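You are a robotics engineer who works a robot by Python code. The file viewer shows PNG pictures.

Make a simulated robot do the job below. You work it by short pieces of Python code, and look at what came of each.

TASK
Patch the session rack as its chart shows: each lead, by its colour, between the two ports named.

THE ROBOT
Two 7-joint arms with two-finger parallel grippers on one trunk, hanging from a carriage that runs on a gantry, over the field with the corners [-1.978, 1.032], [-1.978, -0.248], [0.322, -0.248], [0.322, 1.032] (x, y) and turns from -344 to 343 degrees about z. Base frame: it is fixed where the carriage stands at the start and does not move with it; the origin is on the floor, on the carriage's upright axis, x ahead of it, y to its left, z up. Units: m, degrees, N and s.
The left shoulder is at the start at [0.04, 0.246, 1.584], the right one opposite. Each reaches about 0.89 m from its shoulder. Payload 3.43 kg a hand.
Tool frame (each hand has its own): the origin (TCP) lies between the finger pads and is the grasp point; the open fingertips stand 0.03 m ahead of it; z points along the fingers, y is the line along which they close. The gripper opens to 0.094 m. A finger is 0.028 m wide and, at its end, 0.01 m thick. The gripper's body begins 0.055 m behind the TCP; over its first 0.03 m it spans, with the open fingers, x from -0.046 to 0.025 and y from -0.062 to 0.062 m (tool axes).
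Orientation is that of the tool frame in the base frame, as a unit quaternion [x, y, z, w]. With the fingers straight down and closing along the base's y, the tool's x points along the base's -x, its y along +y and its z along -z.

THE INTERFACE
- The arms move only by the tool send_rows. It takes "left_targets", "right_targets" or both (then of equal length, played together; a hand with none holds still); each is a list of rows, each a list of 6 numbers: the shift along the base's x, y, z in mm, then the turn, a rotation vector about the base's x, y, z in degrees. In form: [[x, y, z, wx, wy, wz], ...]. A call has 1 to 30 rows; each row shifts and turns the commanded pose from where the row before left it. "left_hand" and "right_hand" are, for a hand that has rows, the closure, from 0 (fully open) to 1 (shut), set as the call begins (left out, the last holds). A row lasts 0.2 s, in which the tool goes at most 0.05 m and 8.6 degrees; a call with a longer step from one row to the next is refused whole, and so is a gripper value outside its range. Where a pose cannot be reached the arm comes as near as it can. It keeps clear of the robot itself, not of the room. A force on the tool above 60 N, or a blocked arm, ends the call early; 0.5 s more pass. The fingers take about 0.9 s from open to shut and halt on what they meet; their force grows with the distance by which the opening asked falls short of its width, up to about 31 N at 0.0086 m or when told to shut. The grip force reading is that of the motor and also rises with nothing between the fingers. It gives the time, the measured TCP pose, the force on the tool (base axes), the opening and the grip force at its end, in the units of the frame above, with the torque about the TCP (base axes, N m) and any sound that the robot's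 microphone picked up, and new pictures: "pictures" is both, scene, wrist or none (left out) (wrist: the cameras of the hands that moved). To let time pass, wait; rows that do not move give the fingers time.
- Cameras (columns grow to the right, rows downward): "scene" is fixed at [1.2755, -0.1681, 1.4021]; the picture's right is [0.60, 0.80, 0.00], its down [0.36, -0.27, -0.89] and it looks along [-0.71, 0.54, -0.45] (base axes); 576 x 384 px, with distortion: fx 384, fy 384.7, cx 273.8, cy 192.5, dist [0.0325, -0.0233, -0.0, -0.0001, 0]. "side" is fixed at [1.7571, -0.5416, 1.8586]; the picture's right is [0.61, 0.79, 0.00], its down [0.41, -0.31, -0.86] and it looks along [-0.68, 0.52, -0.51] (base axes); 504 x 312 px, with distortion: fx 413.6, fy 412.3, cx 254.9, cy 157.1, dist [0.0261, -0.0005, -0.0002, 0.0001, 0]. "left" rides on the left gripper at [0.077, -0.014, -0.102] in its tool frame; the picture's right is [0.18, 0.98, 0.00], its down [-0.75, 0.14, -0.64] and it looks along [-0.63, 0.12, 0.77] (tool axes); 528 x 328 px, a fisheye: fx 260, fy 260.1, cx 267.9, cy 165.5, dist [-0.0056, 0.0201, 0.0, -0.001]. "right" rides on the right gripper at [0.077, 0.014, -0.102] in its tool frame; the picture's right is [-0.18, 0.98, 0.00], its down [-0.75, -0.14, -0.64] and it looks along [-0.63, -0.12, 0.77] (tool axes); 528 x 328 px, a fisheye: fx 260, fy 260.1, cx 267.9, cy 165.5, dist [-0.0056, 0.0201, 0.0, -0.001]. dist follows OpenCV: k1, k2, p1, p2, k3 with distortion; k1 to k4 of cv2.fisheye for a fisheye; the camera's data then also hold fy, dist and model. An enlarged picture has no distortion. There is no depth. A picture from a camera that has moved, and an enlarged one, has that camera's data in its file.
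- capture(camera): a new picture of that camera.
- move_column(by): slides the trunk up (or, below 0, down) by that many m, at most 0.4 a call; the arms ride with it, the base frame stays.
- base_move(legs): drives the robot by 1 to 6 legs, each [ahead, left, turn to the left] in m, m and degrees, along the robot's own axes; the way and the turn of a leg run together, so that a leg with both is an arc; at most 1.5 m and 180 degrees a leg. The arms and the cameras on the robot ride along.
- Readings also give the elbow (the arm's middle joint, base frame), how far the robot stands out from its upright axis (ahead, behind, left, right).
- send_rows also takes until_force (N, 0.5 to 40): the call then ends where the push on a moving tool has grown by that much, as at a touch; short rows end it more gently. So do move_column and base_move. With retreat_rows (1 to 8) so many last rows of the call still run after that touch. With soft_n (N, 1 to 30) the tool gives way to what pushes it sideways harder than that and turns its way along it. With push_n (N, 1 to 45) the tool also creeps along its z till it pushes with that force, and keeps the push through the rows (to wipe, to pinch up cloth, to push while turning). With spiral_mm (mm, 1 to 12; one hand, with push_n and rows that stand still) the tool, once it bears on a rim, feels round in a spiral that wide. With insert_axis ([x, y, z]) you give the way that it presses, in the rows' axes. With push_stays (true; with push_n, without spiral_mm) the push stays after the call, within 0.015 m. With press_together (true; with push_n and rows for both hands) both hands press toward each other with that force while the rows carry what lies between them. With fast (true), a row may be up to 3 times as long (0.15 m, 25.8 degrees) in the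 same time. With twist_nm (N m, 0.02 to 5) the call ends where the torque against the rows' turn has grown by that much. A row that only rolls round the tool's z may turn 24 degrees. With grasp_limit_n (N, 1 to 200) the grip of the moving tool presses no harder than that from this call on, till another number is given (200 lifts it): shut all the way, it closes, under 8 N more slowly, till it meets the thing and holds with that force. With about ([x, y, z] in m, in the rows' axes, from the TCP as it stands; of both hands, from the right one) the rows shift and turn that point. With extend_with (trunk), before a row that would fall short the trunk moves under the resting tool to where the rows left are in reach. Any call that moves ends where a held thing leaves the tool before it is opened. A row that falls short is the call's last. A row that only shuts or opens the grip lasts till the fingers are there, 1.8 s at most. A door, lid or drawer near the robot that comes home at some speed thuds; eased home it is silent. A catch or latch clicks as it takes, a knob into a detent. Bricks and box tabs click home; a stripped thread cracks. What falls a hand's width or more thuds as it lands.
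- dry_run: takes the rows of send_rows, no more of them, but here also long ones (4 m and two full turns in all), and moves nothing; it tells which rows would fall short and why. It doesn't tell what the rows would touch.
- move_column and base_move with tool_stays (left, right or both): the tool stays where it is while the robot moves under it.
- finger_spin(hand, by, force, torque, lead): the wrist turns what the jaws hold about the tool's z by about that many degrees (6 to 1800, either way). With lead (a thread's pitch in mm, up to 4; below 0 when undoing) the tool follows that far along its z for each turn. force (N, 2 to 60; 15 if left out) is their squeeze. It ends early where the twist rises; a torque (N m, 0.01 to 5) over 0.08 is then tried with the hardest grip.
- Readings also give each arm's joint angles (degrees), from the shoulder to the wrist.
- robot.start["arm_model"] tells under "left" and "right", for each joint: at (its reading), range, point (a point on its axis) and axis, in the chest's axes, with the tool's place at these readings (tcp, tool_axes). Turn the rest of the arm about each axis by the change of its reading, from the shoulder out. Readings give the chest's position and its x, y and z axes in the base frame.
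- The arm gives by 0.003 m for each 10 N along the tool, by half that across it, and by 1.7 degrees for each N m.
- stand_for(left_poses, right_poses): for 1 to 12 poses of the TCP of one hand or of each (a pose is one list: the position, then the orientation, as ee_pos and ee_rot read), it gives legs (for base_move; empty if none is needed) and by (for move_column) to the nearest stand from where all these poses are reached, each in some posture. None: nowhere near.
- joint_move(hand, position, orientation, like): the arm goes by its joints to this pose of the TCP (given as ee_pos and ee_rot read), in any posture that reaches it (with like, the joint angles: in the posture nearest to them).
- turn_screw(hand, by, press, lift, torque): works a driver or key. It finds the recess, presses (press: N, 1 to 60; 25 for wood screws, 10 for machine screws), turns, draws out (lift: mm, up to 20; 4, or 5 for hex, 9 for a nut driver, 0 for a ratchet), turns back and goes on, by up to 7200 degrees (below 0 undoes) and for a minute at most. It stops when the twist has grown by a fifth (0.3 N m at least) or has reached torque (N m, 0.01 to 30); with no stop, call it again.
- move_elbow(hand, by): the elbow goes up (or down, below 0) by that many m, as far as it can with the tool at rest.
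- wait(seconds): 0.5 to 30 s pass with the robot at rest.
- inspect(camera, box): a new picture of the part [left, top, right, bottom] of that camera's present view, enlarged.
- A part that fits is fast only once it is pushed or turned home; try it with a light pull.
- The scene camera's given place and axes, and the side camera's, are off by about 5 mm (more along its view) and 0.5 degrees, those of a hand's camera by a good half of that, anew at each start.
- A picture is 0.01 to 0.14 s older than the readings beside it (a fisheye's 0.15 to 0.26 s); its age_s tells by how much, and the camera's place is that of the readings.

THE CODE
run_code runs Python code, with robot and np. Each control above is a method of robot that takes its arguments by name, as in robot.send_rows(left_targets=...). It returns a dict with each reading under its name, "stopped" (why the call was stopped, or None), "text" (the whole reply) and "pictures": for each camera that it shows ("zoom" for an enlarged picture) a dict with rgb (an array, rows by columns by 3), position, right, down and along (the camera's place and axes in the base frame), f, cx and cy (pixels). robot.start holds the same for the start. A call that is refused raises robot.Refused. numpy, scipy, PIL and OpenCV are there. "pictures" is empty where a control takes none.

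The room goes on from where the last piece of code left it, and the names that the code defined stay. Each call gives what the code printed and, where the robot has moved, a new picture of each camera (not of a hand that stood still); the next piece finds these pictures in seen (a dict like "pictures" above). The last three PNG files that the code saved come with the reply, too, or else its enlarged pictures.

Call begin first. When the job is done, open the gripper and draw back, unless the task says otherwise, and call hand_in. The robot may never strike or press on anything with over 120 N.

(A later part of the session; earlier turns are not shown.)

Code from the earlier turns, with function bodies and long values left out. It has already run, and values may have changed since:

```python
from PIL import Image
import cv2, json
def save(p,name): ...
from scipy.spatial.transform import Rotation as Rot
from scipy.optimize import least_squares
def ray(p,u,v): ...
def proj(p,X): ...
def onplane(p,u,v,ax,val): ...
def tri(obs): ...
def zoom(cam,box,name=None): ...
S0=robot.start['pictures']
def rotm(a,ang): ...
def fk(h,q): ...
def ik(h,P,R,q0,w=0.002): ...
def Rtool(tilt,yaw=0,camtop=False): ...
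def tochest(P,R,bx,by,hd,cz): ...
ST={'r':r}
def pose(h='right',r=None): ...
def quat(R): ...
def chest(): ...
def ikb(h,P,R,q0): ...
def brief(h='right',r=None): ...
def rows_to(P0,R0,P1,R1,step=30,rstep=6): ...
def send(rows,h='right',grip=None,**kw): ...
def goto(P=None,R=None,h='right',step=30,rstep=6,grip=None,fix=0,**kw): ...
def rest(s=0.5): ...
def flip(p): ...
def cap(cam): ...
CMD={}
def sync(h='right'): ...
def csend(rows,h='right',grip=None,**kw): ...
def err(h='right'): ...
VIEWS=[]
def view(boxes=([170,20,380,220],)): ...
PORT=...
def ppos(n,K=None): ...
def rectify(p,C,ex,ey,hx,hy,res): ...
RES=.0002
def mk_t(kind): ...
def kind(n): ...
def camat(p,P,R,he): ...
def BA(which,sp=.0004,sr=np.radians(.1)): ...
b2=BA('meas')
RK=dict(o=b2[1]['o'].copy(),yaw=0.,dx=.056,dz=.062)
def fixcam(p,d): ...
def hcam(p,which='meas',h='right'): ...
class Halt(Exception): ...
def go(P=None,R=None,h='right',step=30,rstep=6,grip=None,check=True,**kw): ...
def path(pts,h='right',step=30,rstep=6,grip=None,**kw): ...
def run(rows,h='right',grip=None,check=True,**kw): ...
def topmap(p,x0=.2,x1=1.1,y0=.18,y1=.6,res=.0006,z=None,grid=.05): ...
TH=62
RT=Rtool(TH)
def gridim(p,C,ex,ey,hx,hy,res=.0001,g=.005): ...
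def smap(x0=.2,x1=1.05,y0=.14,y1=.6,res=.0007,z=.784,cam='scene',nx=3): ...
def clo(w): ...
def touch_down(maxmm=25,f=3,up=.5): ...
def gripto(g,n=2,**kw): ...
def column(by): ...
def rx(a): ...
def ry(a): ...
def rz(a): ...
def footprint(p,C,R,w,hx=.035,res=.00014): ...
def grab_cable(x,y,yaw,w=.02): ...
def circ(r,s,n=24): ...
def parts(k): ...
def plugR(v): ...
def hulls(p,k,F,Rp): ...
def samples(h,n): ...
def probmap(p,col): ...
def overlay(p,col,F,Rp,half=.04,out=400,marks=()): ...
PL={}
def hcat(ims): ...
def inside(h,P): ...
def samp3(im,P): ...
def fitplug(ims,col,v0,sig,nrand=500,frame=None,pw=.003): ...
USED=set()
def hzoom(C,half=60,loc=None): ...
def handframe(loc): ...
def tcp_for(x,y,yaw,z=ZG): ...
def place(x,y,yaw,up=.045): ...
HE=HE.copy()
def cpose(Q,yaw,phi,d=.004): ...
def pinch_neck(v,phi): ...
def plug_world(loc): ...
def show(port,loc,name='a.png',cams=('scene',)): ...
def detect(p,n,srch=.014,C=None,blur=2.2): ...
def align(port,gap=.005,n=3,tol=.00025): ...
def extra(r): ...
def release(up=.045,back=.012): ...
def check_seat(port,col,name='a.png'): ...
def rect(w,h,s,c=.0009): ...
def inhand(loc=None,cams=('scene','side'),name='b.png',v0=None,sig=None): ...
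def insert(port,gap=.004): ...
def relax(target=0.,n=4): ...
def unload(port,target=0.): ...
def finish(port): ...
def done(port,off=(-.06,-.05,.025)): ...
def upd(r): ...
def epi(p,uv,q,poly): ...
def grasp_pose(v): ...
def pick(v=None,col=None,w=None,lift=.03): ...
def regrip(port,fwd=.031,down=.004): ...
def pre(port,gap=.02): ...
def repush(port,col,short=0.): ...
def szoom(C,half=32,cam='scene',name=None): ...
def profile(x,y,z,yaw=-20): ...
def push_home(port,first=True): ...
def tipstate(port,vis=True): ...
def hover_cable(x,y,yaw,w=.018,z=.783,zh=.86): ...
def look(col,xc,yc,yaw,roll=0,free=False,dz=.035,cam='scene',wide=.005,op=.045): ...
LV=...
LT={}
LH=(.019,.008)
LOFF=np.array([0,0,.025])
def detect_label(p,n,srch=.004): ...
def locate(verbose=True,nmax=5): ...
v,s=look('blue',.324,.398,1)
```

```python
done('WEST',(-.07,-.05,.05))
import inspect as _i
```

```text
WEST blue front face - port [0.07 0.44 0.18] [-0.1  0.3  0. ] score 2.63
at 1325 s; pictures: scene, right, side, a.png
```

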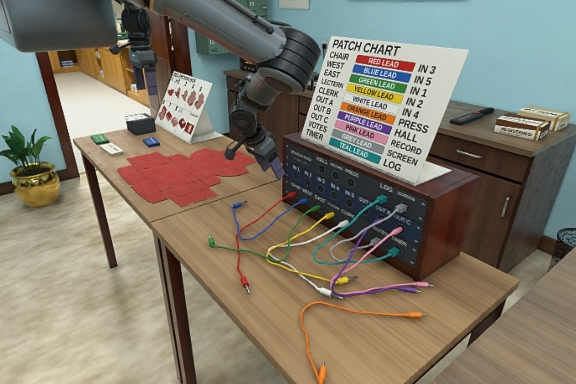

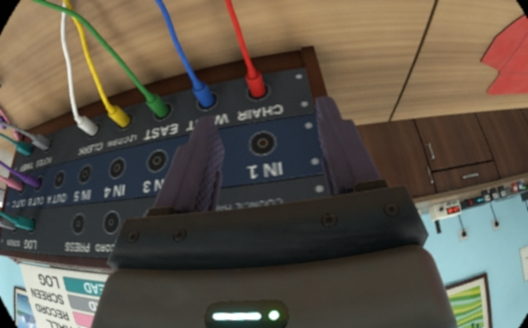

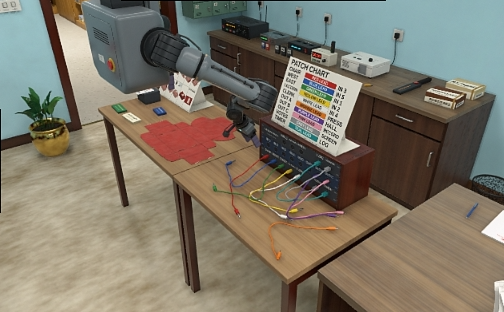

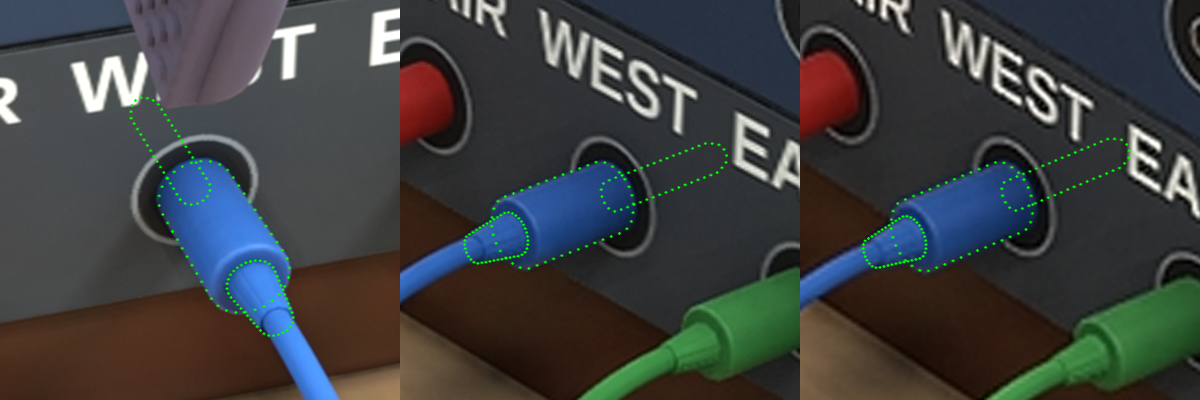

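```python
import dis
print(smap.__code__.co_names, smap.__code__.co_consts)
r=smap(.2,1.05,.14,.6,nx=3,cam='side',res=.0007)
print(type(r)); print(rest()['right'] if False else pose())
```

```text
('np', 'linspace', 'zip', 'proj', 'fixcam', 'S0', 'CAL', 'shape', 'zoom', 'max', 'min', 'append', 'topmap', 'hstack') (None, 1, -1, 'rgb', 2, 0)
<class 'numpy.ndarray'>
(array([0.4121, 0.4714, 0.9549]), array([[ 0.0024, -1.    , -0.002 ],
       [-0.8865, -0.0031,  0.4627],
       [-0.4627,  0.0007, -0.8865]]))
at 1325 s; pictures: 3309_zoom.png, 3310_zoom.png, 3311_zoom.png
```

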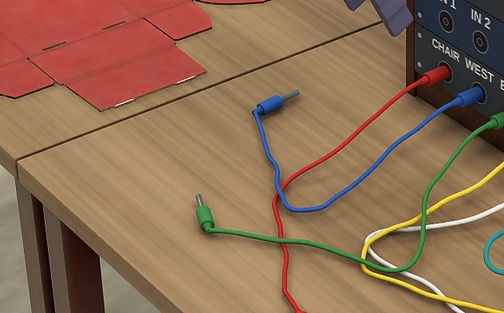

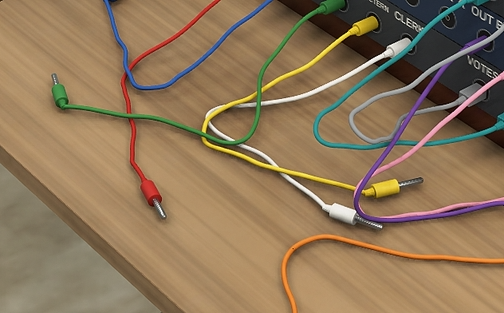

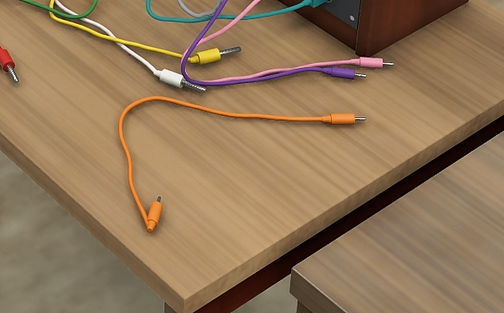

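```python
from PIL import Image
Image.fromarray(r).save('a.png')
```

```text
at 1325 s; pictures: a.png
```

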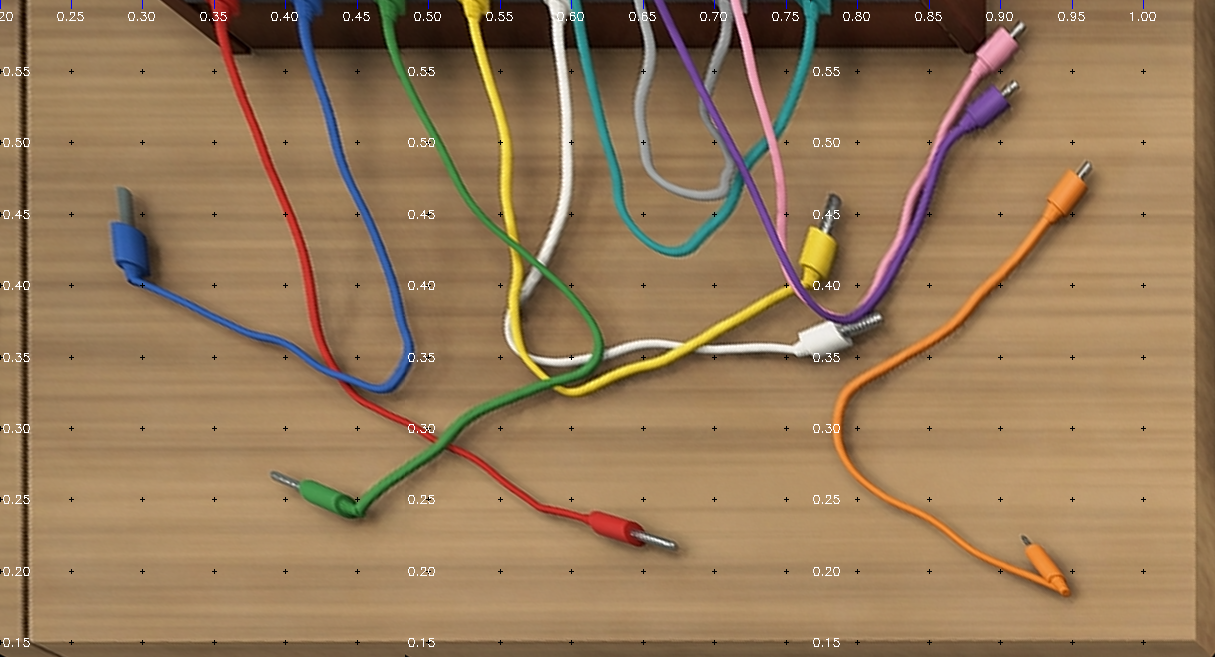

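```python
go([.36,.43,.95],RT)
v,s=look('blue',.293,.424,8)
```

```text
blue front [0.2949 0.4372 0.788  5.6625 0.4378 0.    ] score 1.75 q [50.4, 8.5, -113.3, 75.0, -26.7, -52.1, 130.2]
at 1329 s; pictures: scene, right, side, a.png
```

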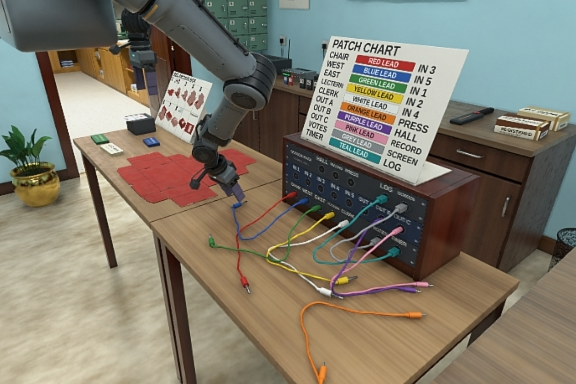

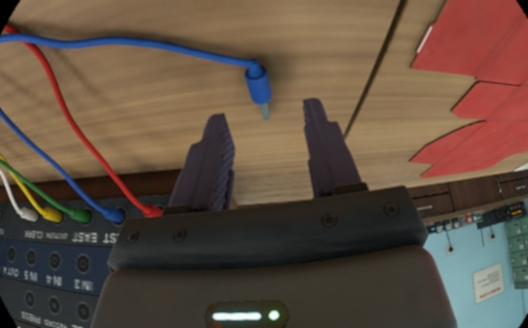

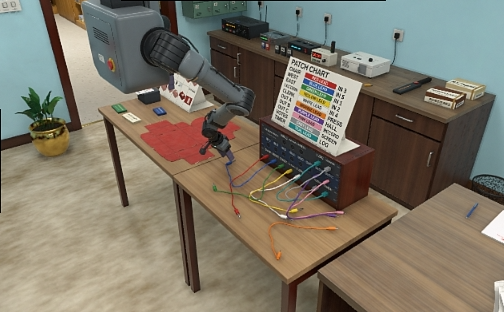

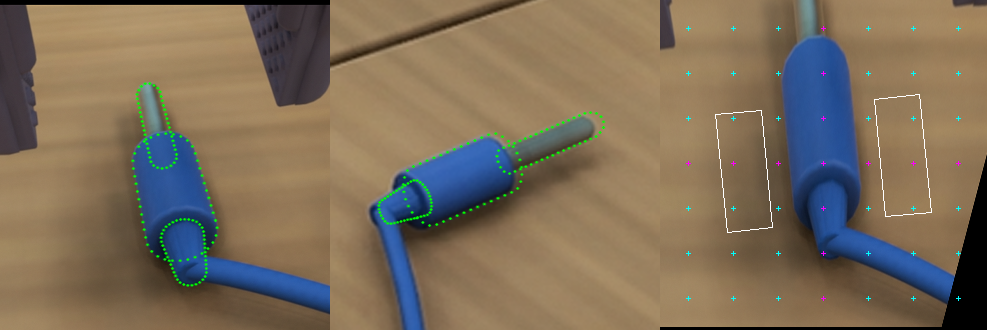

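```python
pick()
P,R=pose(); print(P)
go([.33,.42,.93],RT)
profile(.47,.41,.96,0)
```

```text
STOPPED: stopped in row 6 (right hand): the force on the tool changed
touch 0.8131
t 1334.7 pos [0.2983, 0.4061, 0.8132] F [0.0, -0.2, -0.4] M [-0.03, 0.01, -0.04] w 0.0136 gf 30.7 q [47.9, 5.6, -115.8, 67.2, -22.5, -49.2, 129.8] elb [0.5587, 0.288, 1.2303]
[0.2989 0.407  0.8437]
loc ['IN4', 'IN5', 'LECTERN*', 'OUTA', 'CLERK*'] [ 0.74 -0.18  0.15] res 0.03
in hand [  0.13  28.44 -25.84] [0.1 0.2 0. ] score 1.56
at 1341 s; pictures: scene, right, side, b.png
```

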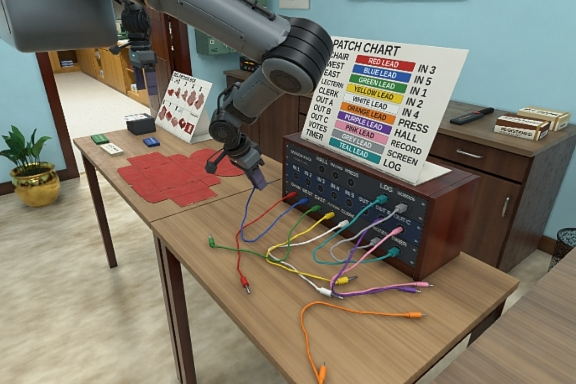

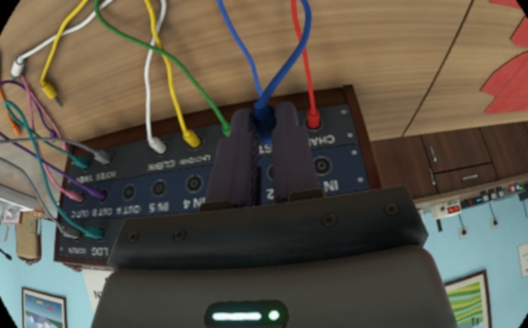

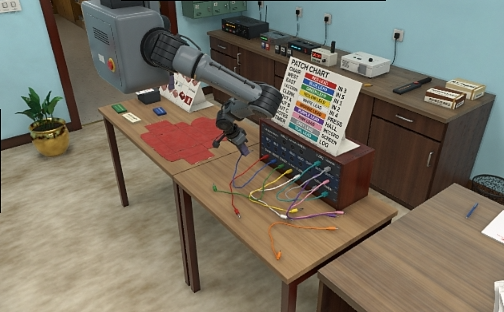

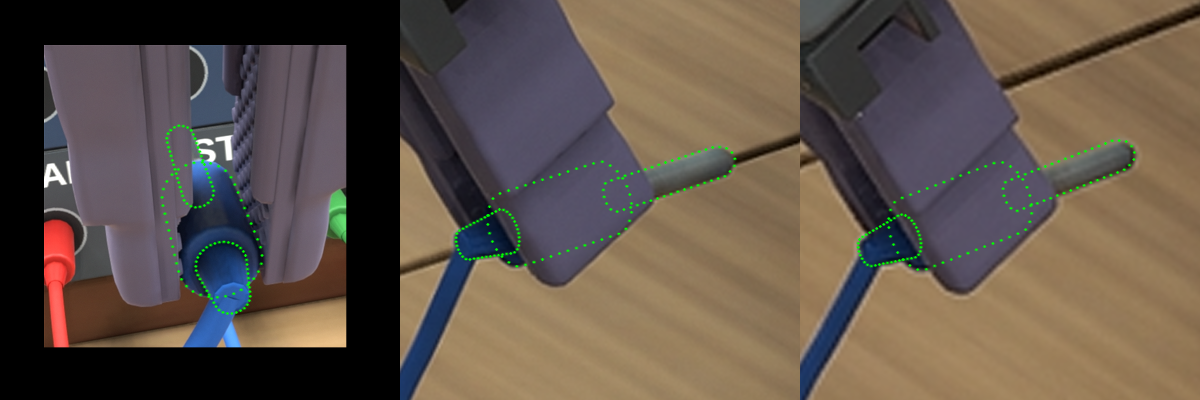

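```python
Pp,Rp=pre('IN5',.02); print(Pp)
path([([.55,.42,1.0],RT),([Pp[0],.43,.99],RT),(Pp,Rp)],step=18)
brief(rest()) if False else None
```

```text
[0.6503 0.4856 0.9271]
at 1344 s; pictures: scene, right, side
```

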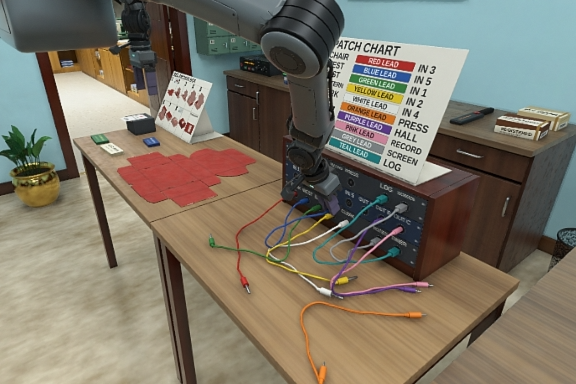

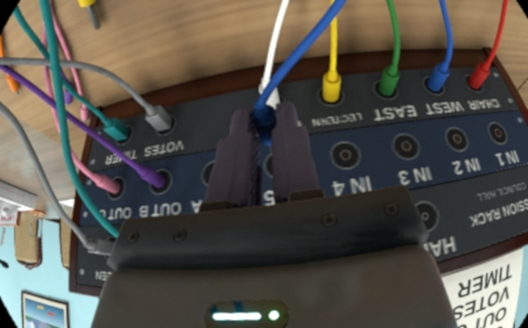

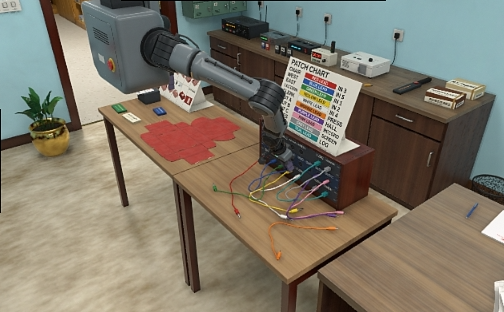

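```python
insert('IN5')
```

```text
loc ['IN4', 'IN4*', 'IN3', 'IN3*', 'LECTERN*'] [-1.97 -0.17  0.32] res 0.02
tip-port [-0.52 -6.14 -0.06] rot [0.02 0.16 0.  ]
loc ['IN4', 'IN4*', 'IN3', 'IN3*', 'LECTERN*'] [-0.01  0.03 -0.02] res 0.02
tip-port [-0.01 -3.94 -0.2 ] rot [ 0.01  0.13 -0.02]
(0.1,5.7,0.2|-1,0,-3) (0.1,11.5,0.0|-1,-3,-1) (0.1,18.3,0.0|-1,-5,-1) (0.1,19.2,-0.0|-1,-8,1) unloaded [-1.12, -1.11, 0.69]
(0.1,19.2,0.0|-2,0,1) regripped: h [ -0.   31.9 -20. ] [-0.51, -0.52, 0.3] 0.0136
(0.2,19.2,-0.4|-1,-1,-0) (0.2,19.2,-0.4|-1,-3,0) (0.2,19.2,-0.4|-0,-7,2) (0.1,19.5,-0.4|-1,-9,1) (0.1,20.4,-0.5|-1,-12,3) (0.1,20.7,-0.6|-1,-14,1) (0.1,23.4,-0.6|-1,-12,-3) (0.1,24.5,-0.6|-1,-14,-4) (0.0,26.1,-0.7|-1,-15,-5) (0.0,27.7,-0.8|-0,-15,-5) (0.0,28.7,-0.9|-1,-17,-6) HEARD snap
(-0.0,30.2,-0.9|-1,-20,-5) (-0.0,30.3,-0.9|-1,-21,-5) snap True depth 30.3 of 30
unloaded [1.07, 4.25, -0.4]
(0.0,30.5,-0.4|1,5,-0) unloaded [0.9, -0.11, -0.26]
at 1386 s; pictures: scene, right, side, 3536_zoom.png, 3537_zoom.png, 3538_zoom.png
```

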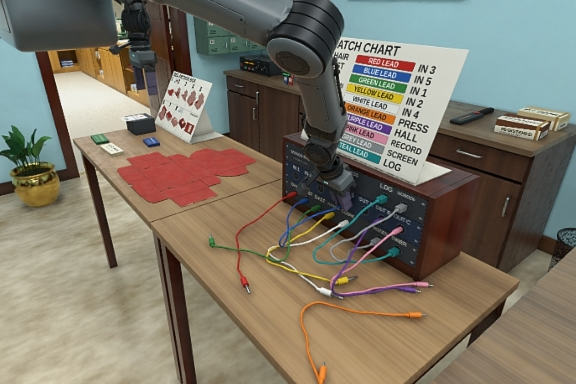

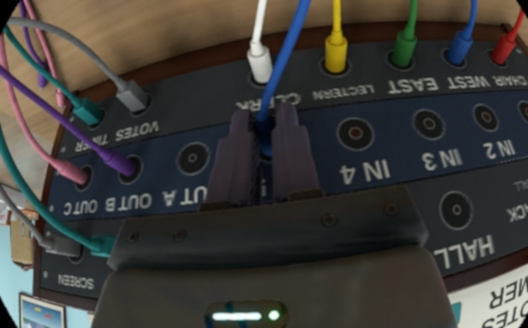

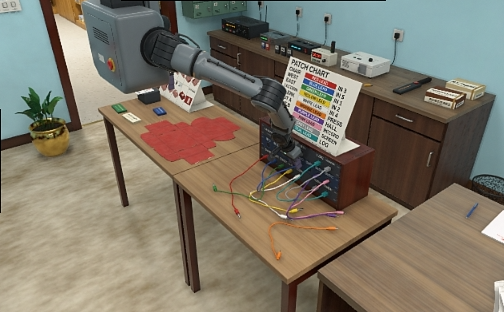

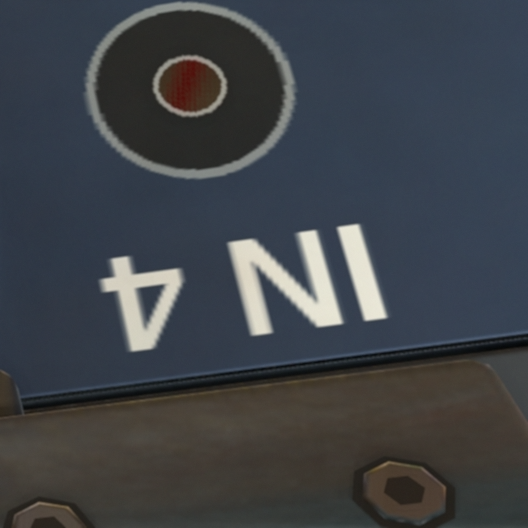

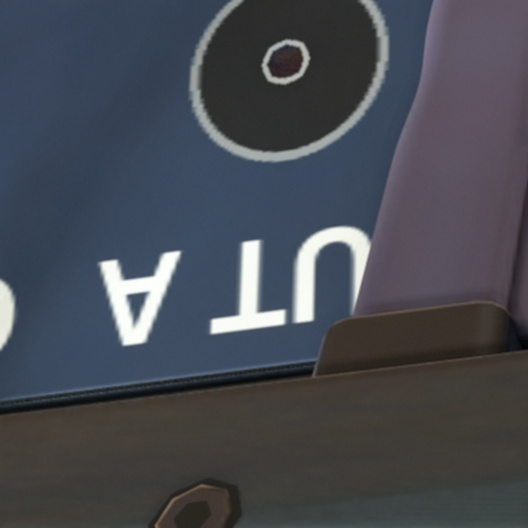

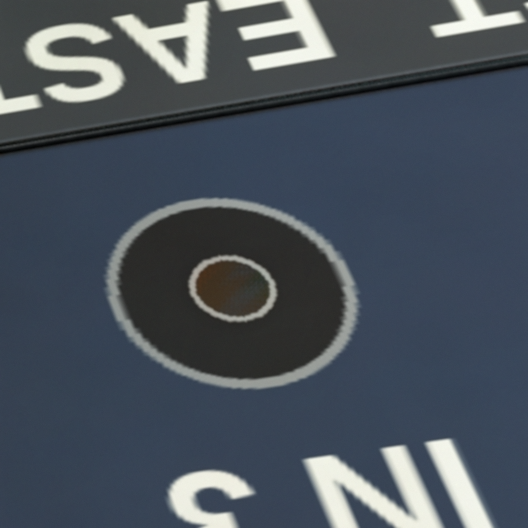

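```python
done('IN5',(-.07,-.05,.05))
go([.45,.42,1.03],RT)
Image.fromarray(smap(.2,1.05,.14,.6,nx=3,cam='side',res=.0007)).save('b.png')
```

```text
IN5 blue front face - port [-0.05  0.57  0.21] [-0.2  1.   0. ] score 2.39
at 1393 s; pictures: scene, right, side, a.png, b.png
```

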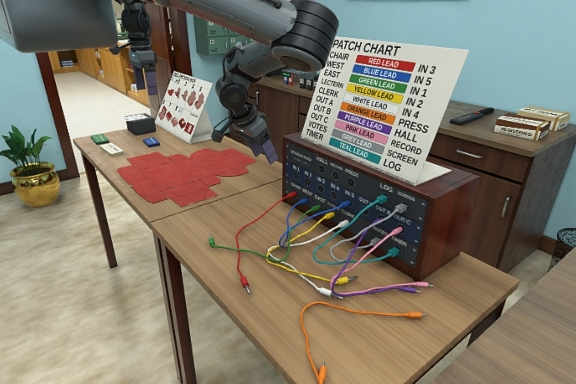

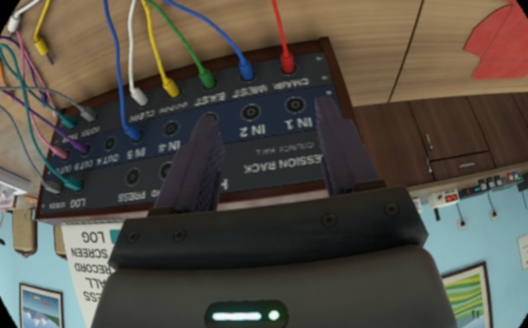

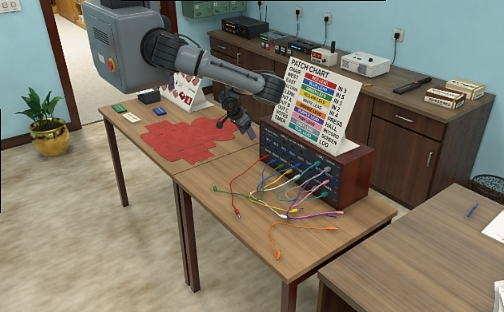

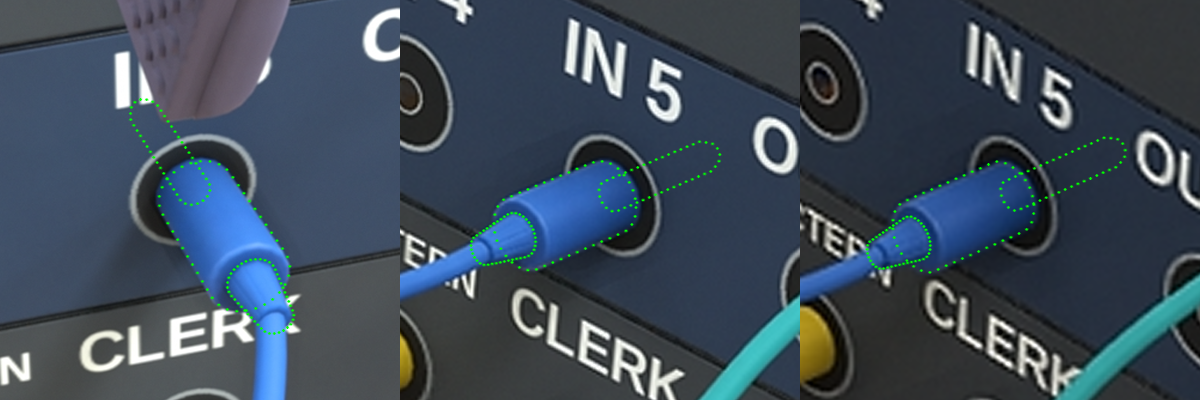

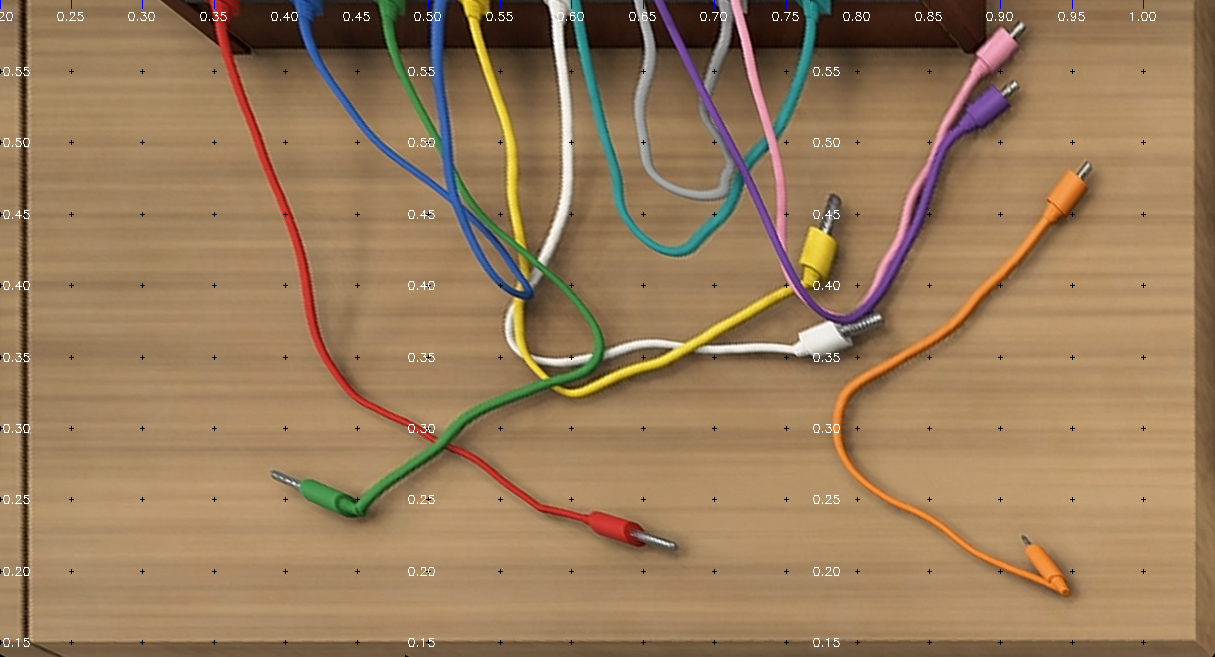

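```python
go([.45,.27,.97],Rtool(62,65))
v,s=look('green',.429,.249,65)
```

```text
green front [ 0.4185  0.2554  0.7848 66.6911  1.2287  0.    ] score 1.68 q [44.4, 45.2, -122.1, 103.8, 2.8, -28.0, 50.6]
at 1399 s; pictures: scene, right, side, a.png
```

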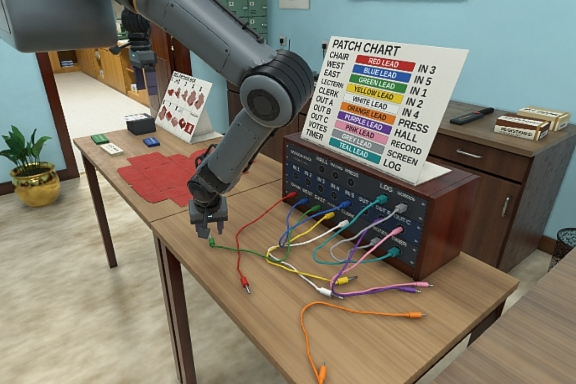

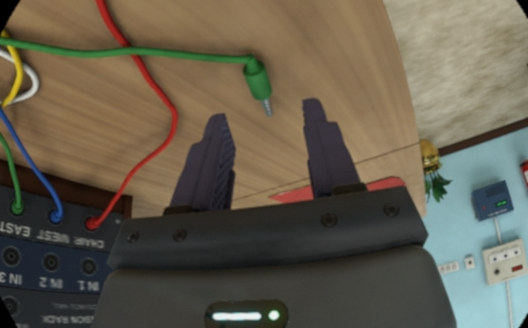

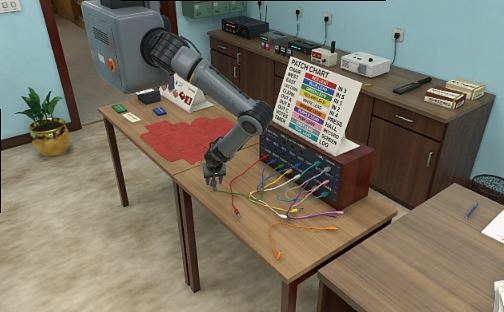

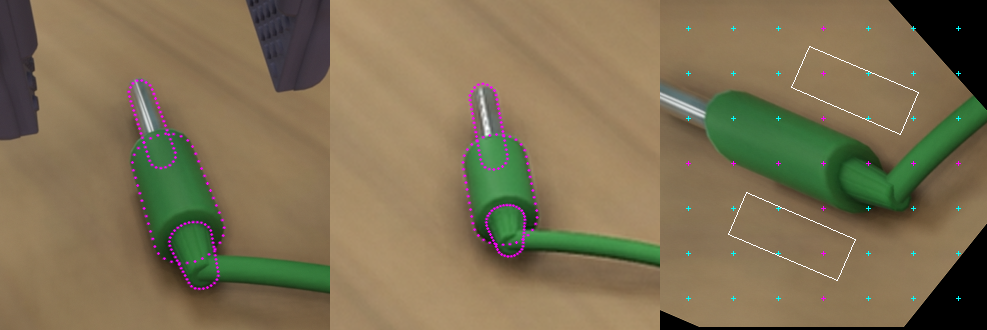

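```python
c=hcam(cap('right'))['position']; c=np.array(c)
v2=PL['v'].copy(); v2[:3]+= (c-v2[:3])*((.7878-v2[2])/(c[2]-v2[2])); print(v2)
PL['v']=v2
pick(v2,'green')
P,R=pose(); print(P)
```

```text
[ 0.4217  0.2534  0.7878 66.6911  1.2287  0.    ]
STOPPED: stopped in row 7 (right hand): the force on the tool changed
touch 0.8136
t 1405.4 pos [0.447, 0.2414, 0.8136] F [0.5, 1.0, -0.2] M [-0.02, 0.02, -0.02] w 0.0132 gf 30.6 q [41.5, 42.3, -121.8, 96.1, 4.0, -23.3, 49.0] elb [0.7654, 0.2124, 1.255]
[0.4475 0.2407 0.844 ]
at 1407 s; pictures: scene, right, side
```

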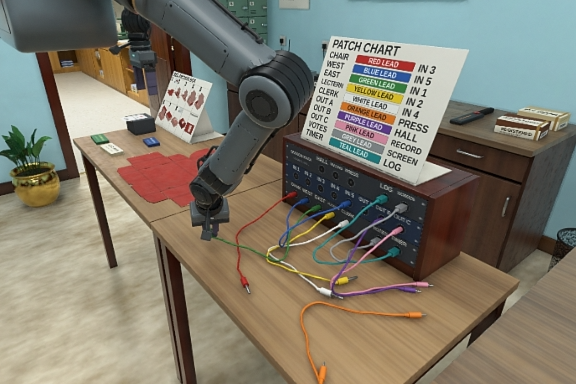

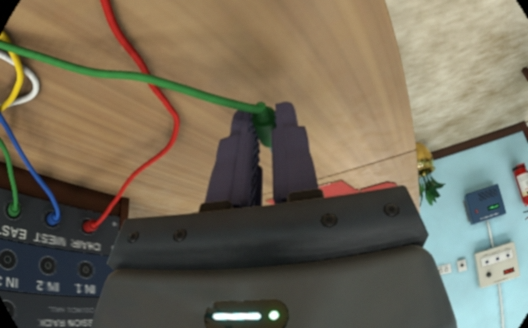

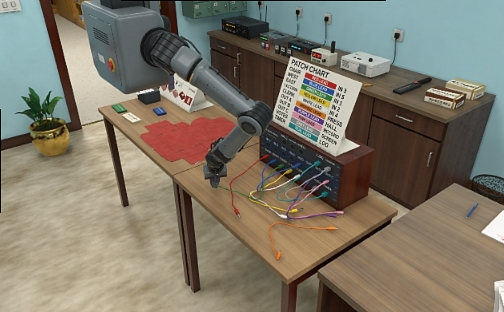

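```python
path([([.45,.28,.92],Rtool(62,65)),([.44,.40,.96],Rtool(62,30)),([.44,.42,.96],RT)],step=18)
profile(.44,.42,.96,0)
```

```text
loc ['IN4', 'IN4*', 'LECTERN*', 'IN5*', 'CLERK*'] [-1.89  0.56  0.27] res 0.04
in hand [  0.02  29.49 -24.98] [-0.   0.6  0. ] score 1.54
at 1412 s; pictures: scene, right, side, b.png
```

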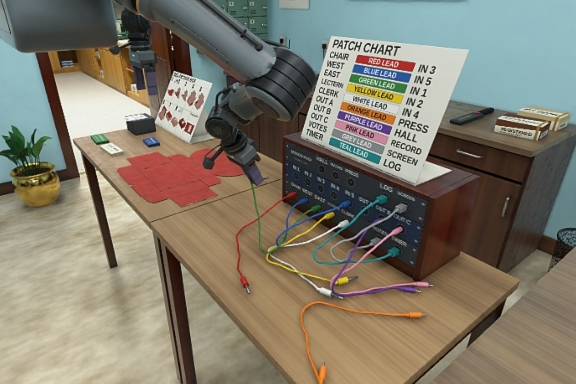

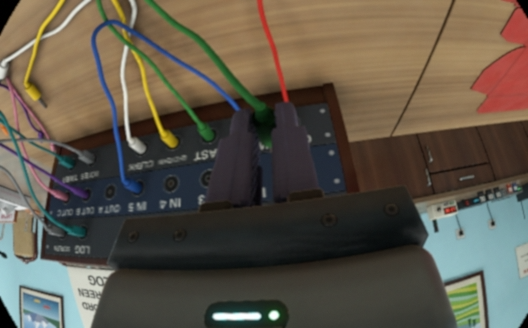

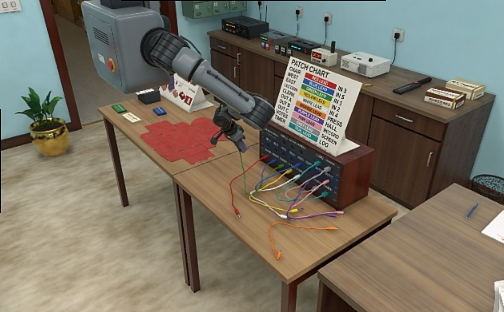

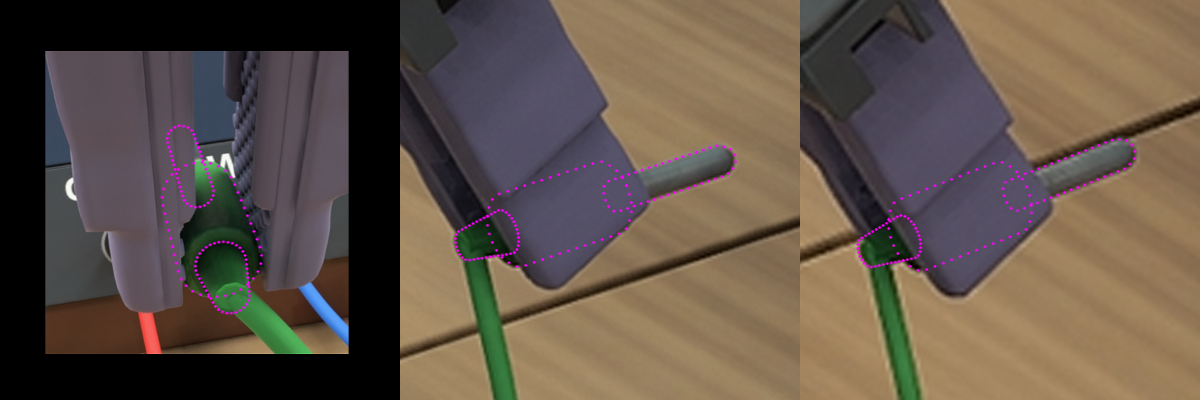

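```python
go(*pre('IN1',.02),step=12)
insert('IN1')
```

```text
loc ['IN3', 'IN4', 'EAST*', 'PRESS', 'LECTERN*'] [-0.17 -0.04  0.18] res 0.03
tip-port [ 0.21 -6.59 -0.65] rot [0.11 0.22 0.16]
loc ['IN3', 'IN4', 'EAST*', 'PRESS', 'LECTERN*'] [-0.27  0.23  0.27] res 0.04
tip-port [ 0.02 -3.69  0.2 ] rot [0.17 0.21 0.14]
(-0.1,4.4,1.1|-0,-1,-2) (-0.1,11.6,0.7|1,-3,1) (-0.0,17.9,-1.0|-0,-5,1) (-0.1,18.9,-1.0|1,-7,1) unloaded [-1.0, -0.22, -0.54]
(-0.2,18.7,-0.5|-1,1,0) regripped: h [  0.3  31.2 -20.3] [-0.66, -0.07, 0.11] 0.0134
(0.0,18.7,-0.5|-1,-1,0) (0.1,18.8,-0.5|-0,-3,-0) (0.1,19.2,-0.7|0,-8,1) (0.1,20.0,-0.7|-1,-10,-1) (0.0,20.3,-0.4|-0,-11,-2) (0.1,23.4,-0.4|0,-10,-3) (-0.0,24.3,-0.2|0,-11,-4) (0.1,26.0,-0.4|-0,-13,-6) HEARD snap
(-0.1,29.3,-0.3|-1,-11,-5) (-0.1,30.4,-0.4|-1,-13,-6) (-0.2,30.3,-0.5|-0,-18,-4) snap True depth 30.3 of 30
unloaded [-0.84, 2.78, 0.0]
(-0.1,30.6,0.0|-1,3,-0) unloaded [-0.29, 0.03, 0.16]
at 1449 s; pictures: scene, right, side, 3765_zoom.png, 3766_zoom.png, 3767_zoom.png
```

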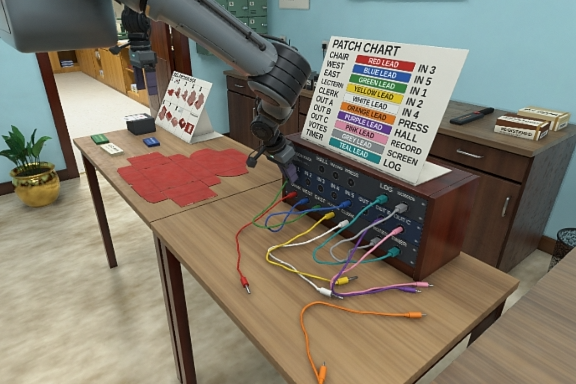

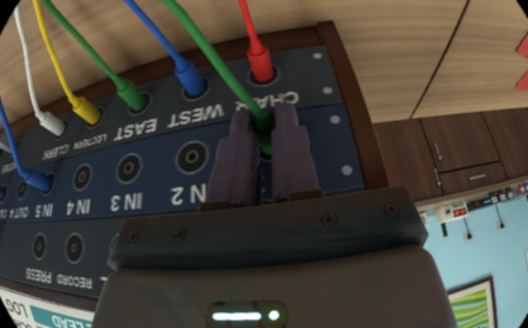

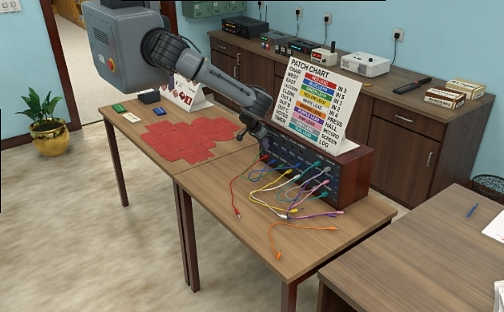

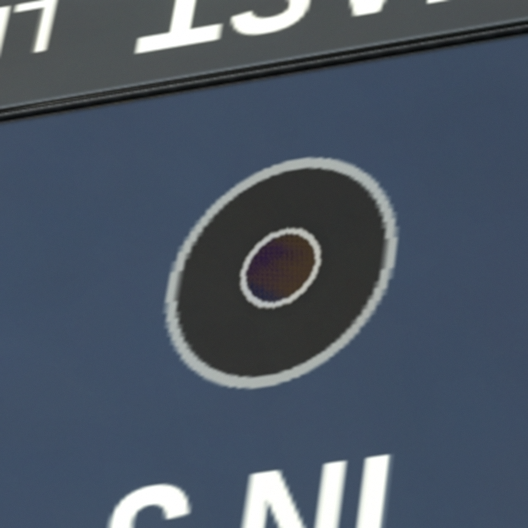

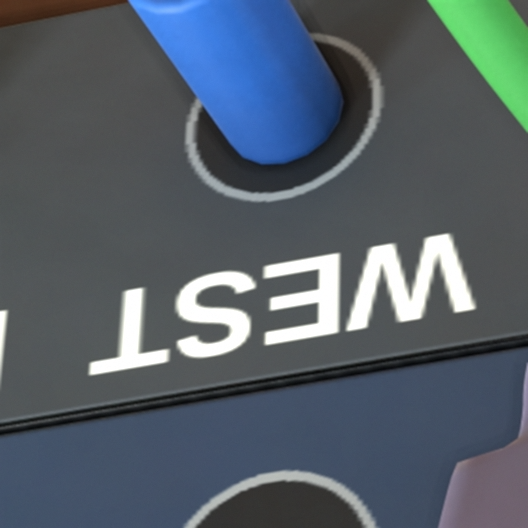

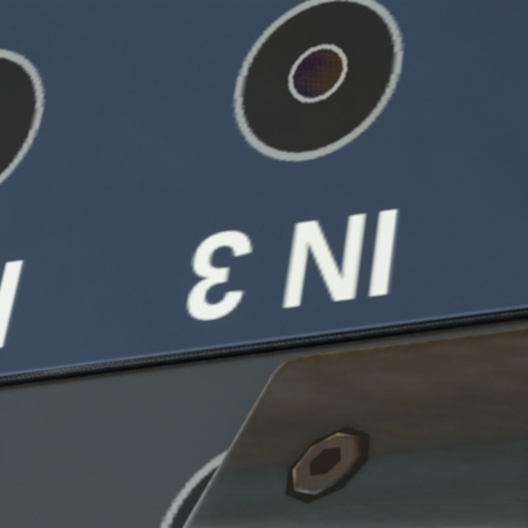

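```python
done('IN1',(-.07,-.05,.05))
go([.42,.42,1.03],RT)
Image.fromarray(smap(.2,1.05,.14,.6,nx=3,cam='side',res=.0007)).save('b.png')
```

```text
IN1 green front face - port [-0.03  0.3   0.04] [0.1 0.6 0. ] score 2.29
at 1454 s; pictures: scene, right, side, a.png, b.png
```

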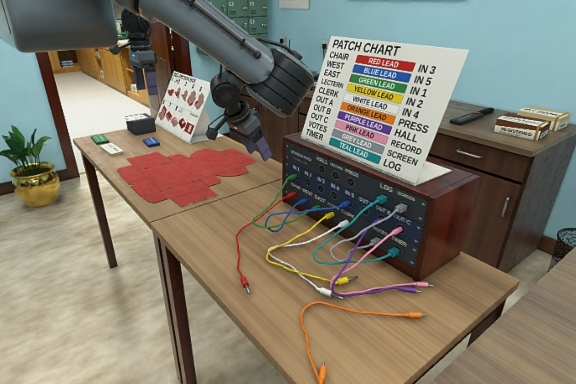

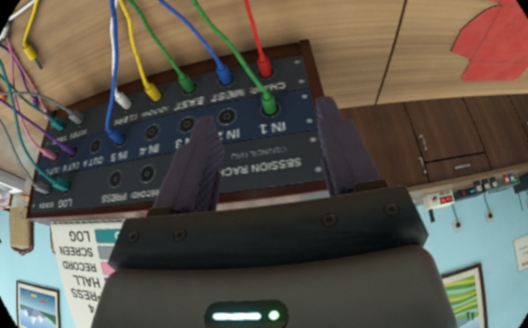

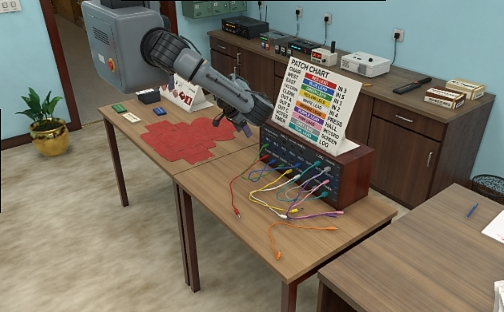

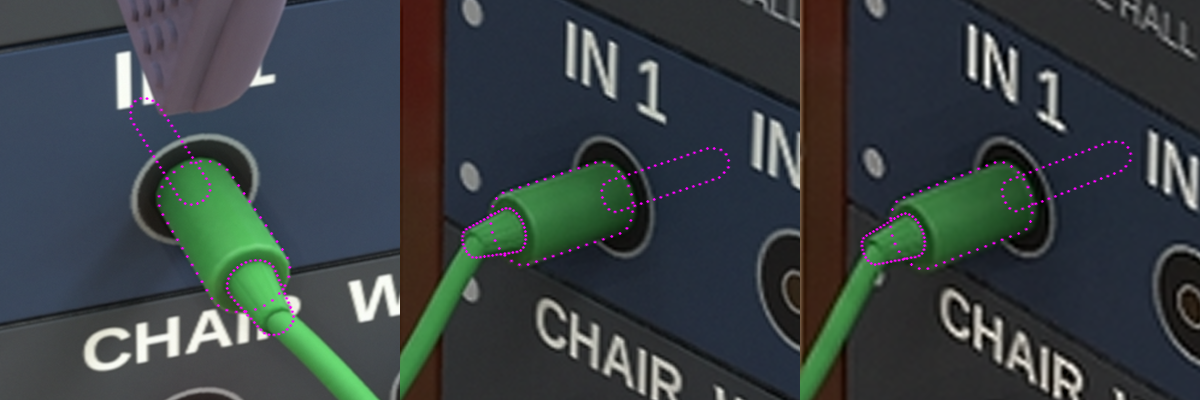

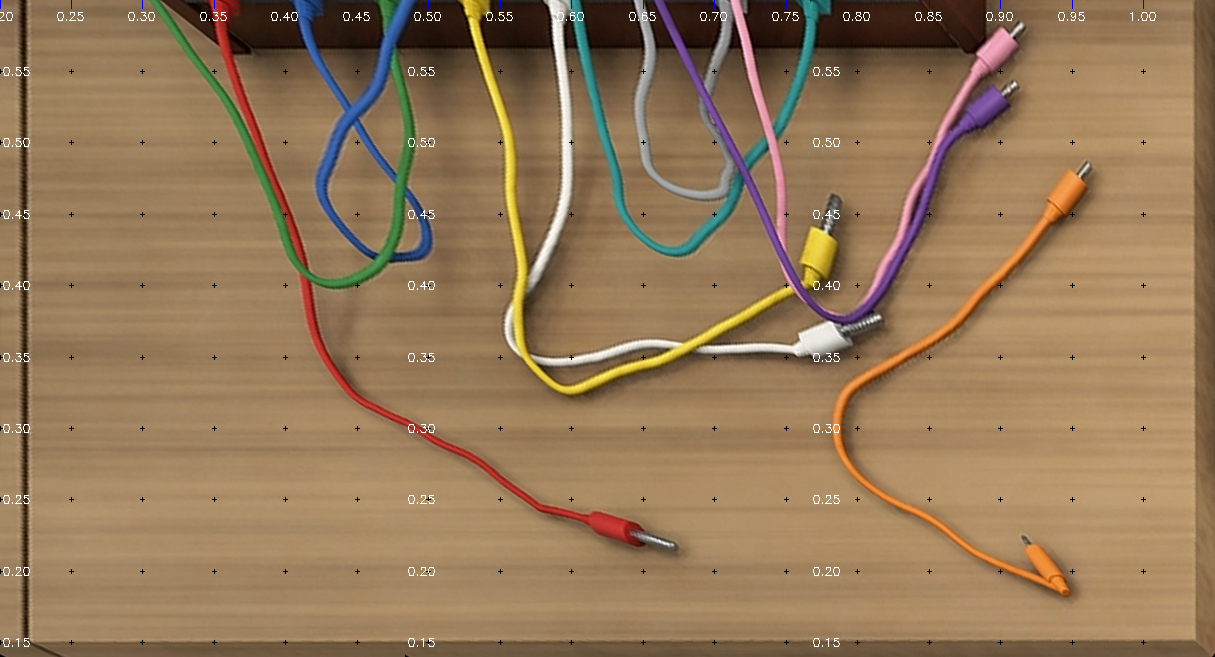

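```python
go([.58,.26,1.0],Rtool(90,50))
hover_cable(.636,.227,70,w=.04,z=.788,zh=.86)
```

```text
t 1459.0 pos [0.6364, 0.2265, 0.8593] F [0.0, -0.6, 0.6] M [-0.01, 0.0, -0.02] w 0.0503 gf 0.1 q [30.9, 63.6, -92.1, 105.9, -36.8, -35.3, 44.7] elb [0.8461, 0.1378, 1.3137]
at 1459 s; pictures: scene, right, side, a.png
```

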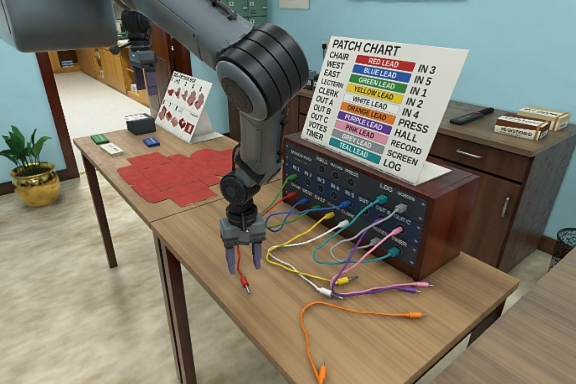

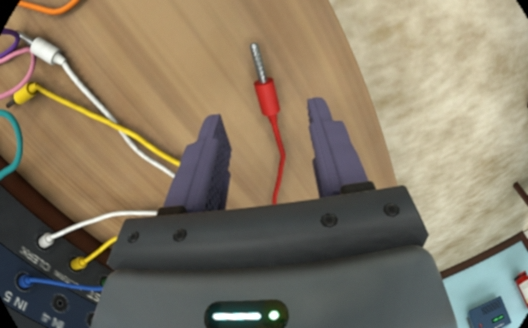

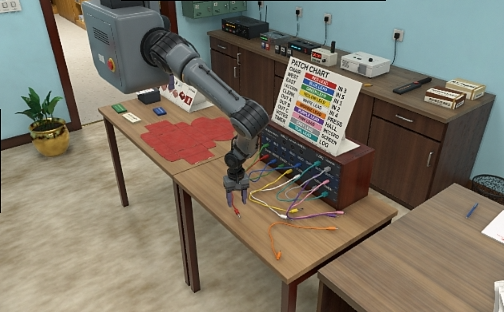

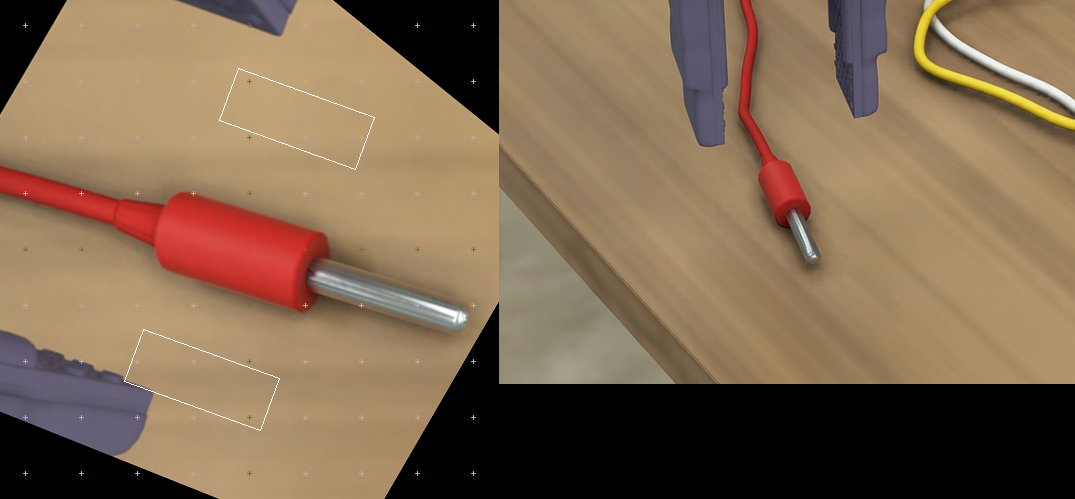

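```python
R=grab_cable(.6345,.227,72,.04)
P,_=pose(); print(P)
z0=CMD['right'][0][2] if isinstance(CMD['right'],(tuple,list)) else None
print(z0)
```

```text
STOPPED: stopped in row 9 (right hand): the force on the tool changed
touch 0.81
t 1466.2 pos [0.6345, 0.2242, 0.8099] F [-0.5, 0.3, -0.3] M [-0.01, -0.05, 0.0] w 0.0138 gf 15.3 q [28.1, 57.8, -93.4, 96.0, -30.9, -33.0, 38.3] elb [0.8249, 0.1425, 1.285]
[0.6345 0.2242 0.8099]
0.8105
at 1466 s; pictures: scene, right, side
```

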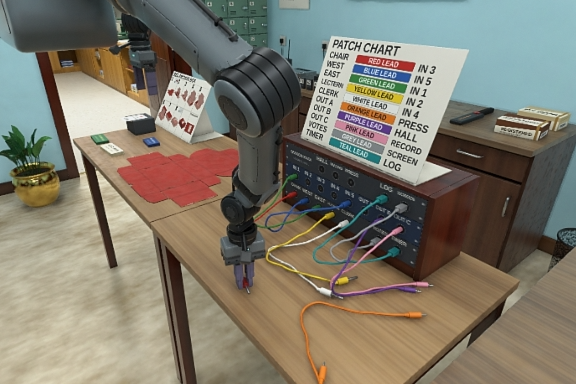

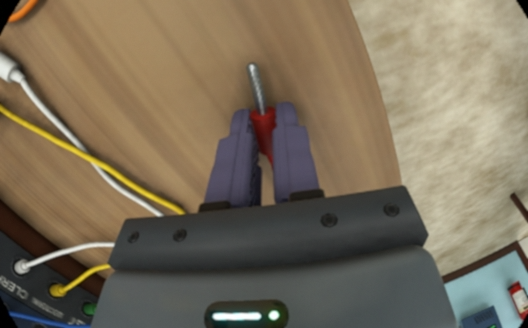

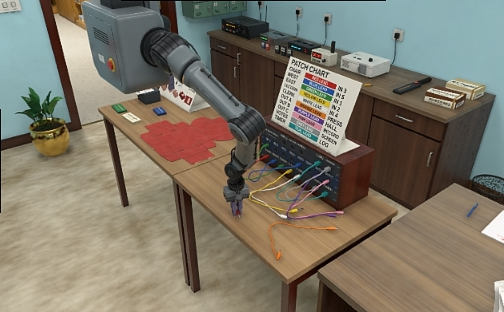

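```python
path([([.6345,.2245,.822],R),([.61,.25,.825],Rtool(90,120)),([.575,.262,.825],Rtool(90,172)),([.575,.262,.8112],Rtool(90,172))],step=12)
robot.wait(seconds=1.0)
gripto(clo(.035),4)
go([.575,.255,.90],step=15)
go([.50,.25,1.0],Rtool(80,60))
go([.42,.30,1.03],RT)
Image.fromarray(smap(.2,1.05,.14,.6,nx=3,cam='side',res=.0007)).save('b.png')
```

```text
at 1483 s; pictures: scene, right, side, b.png
```

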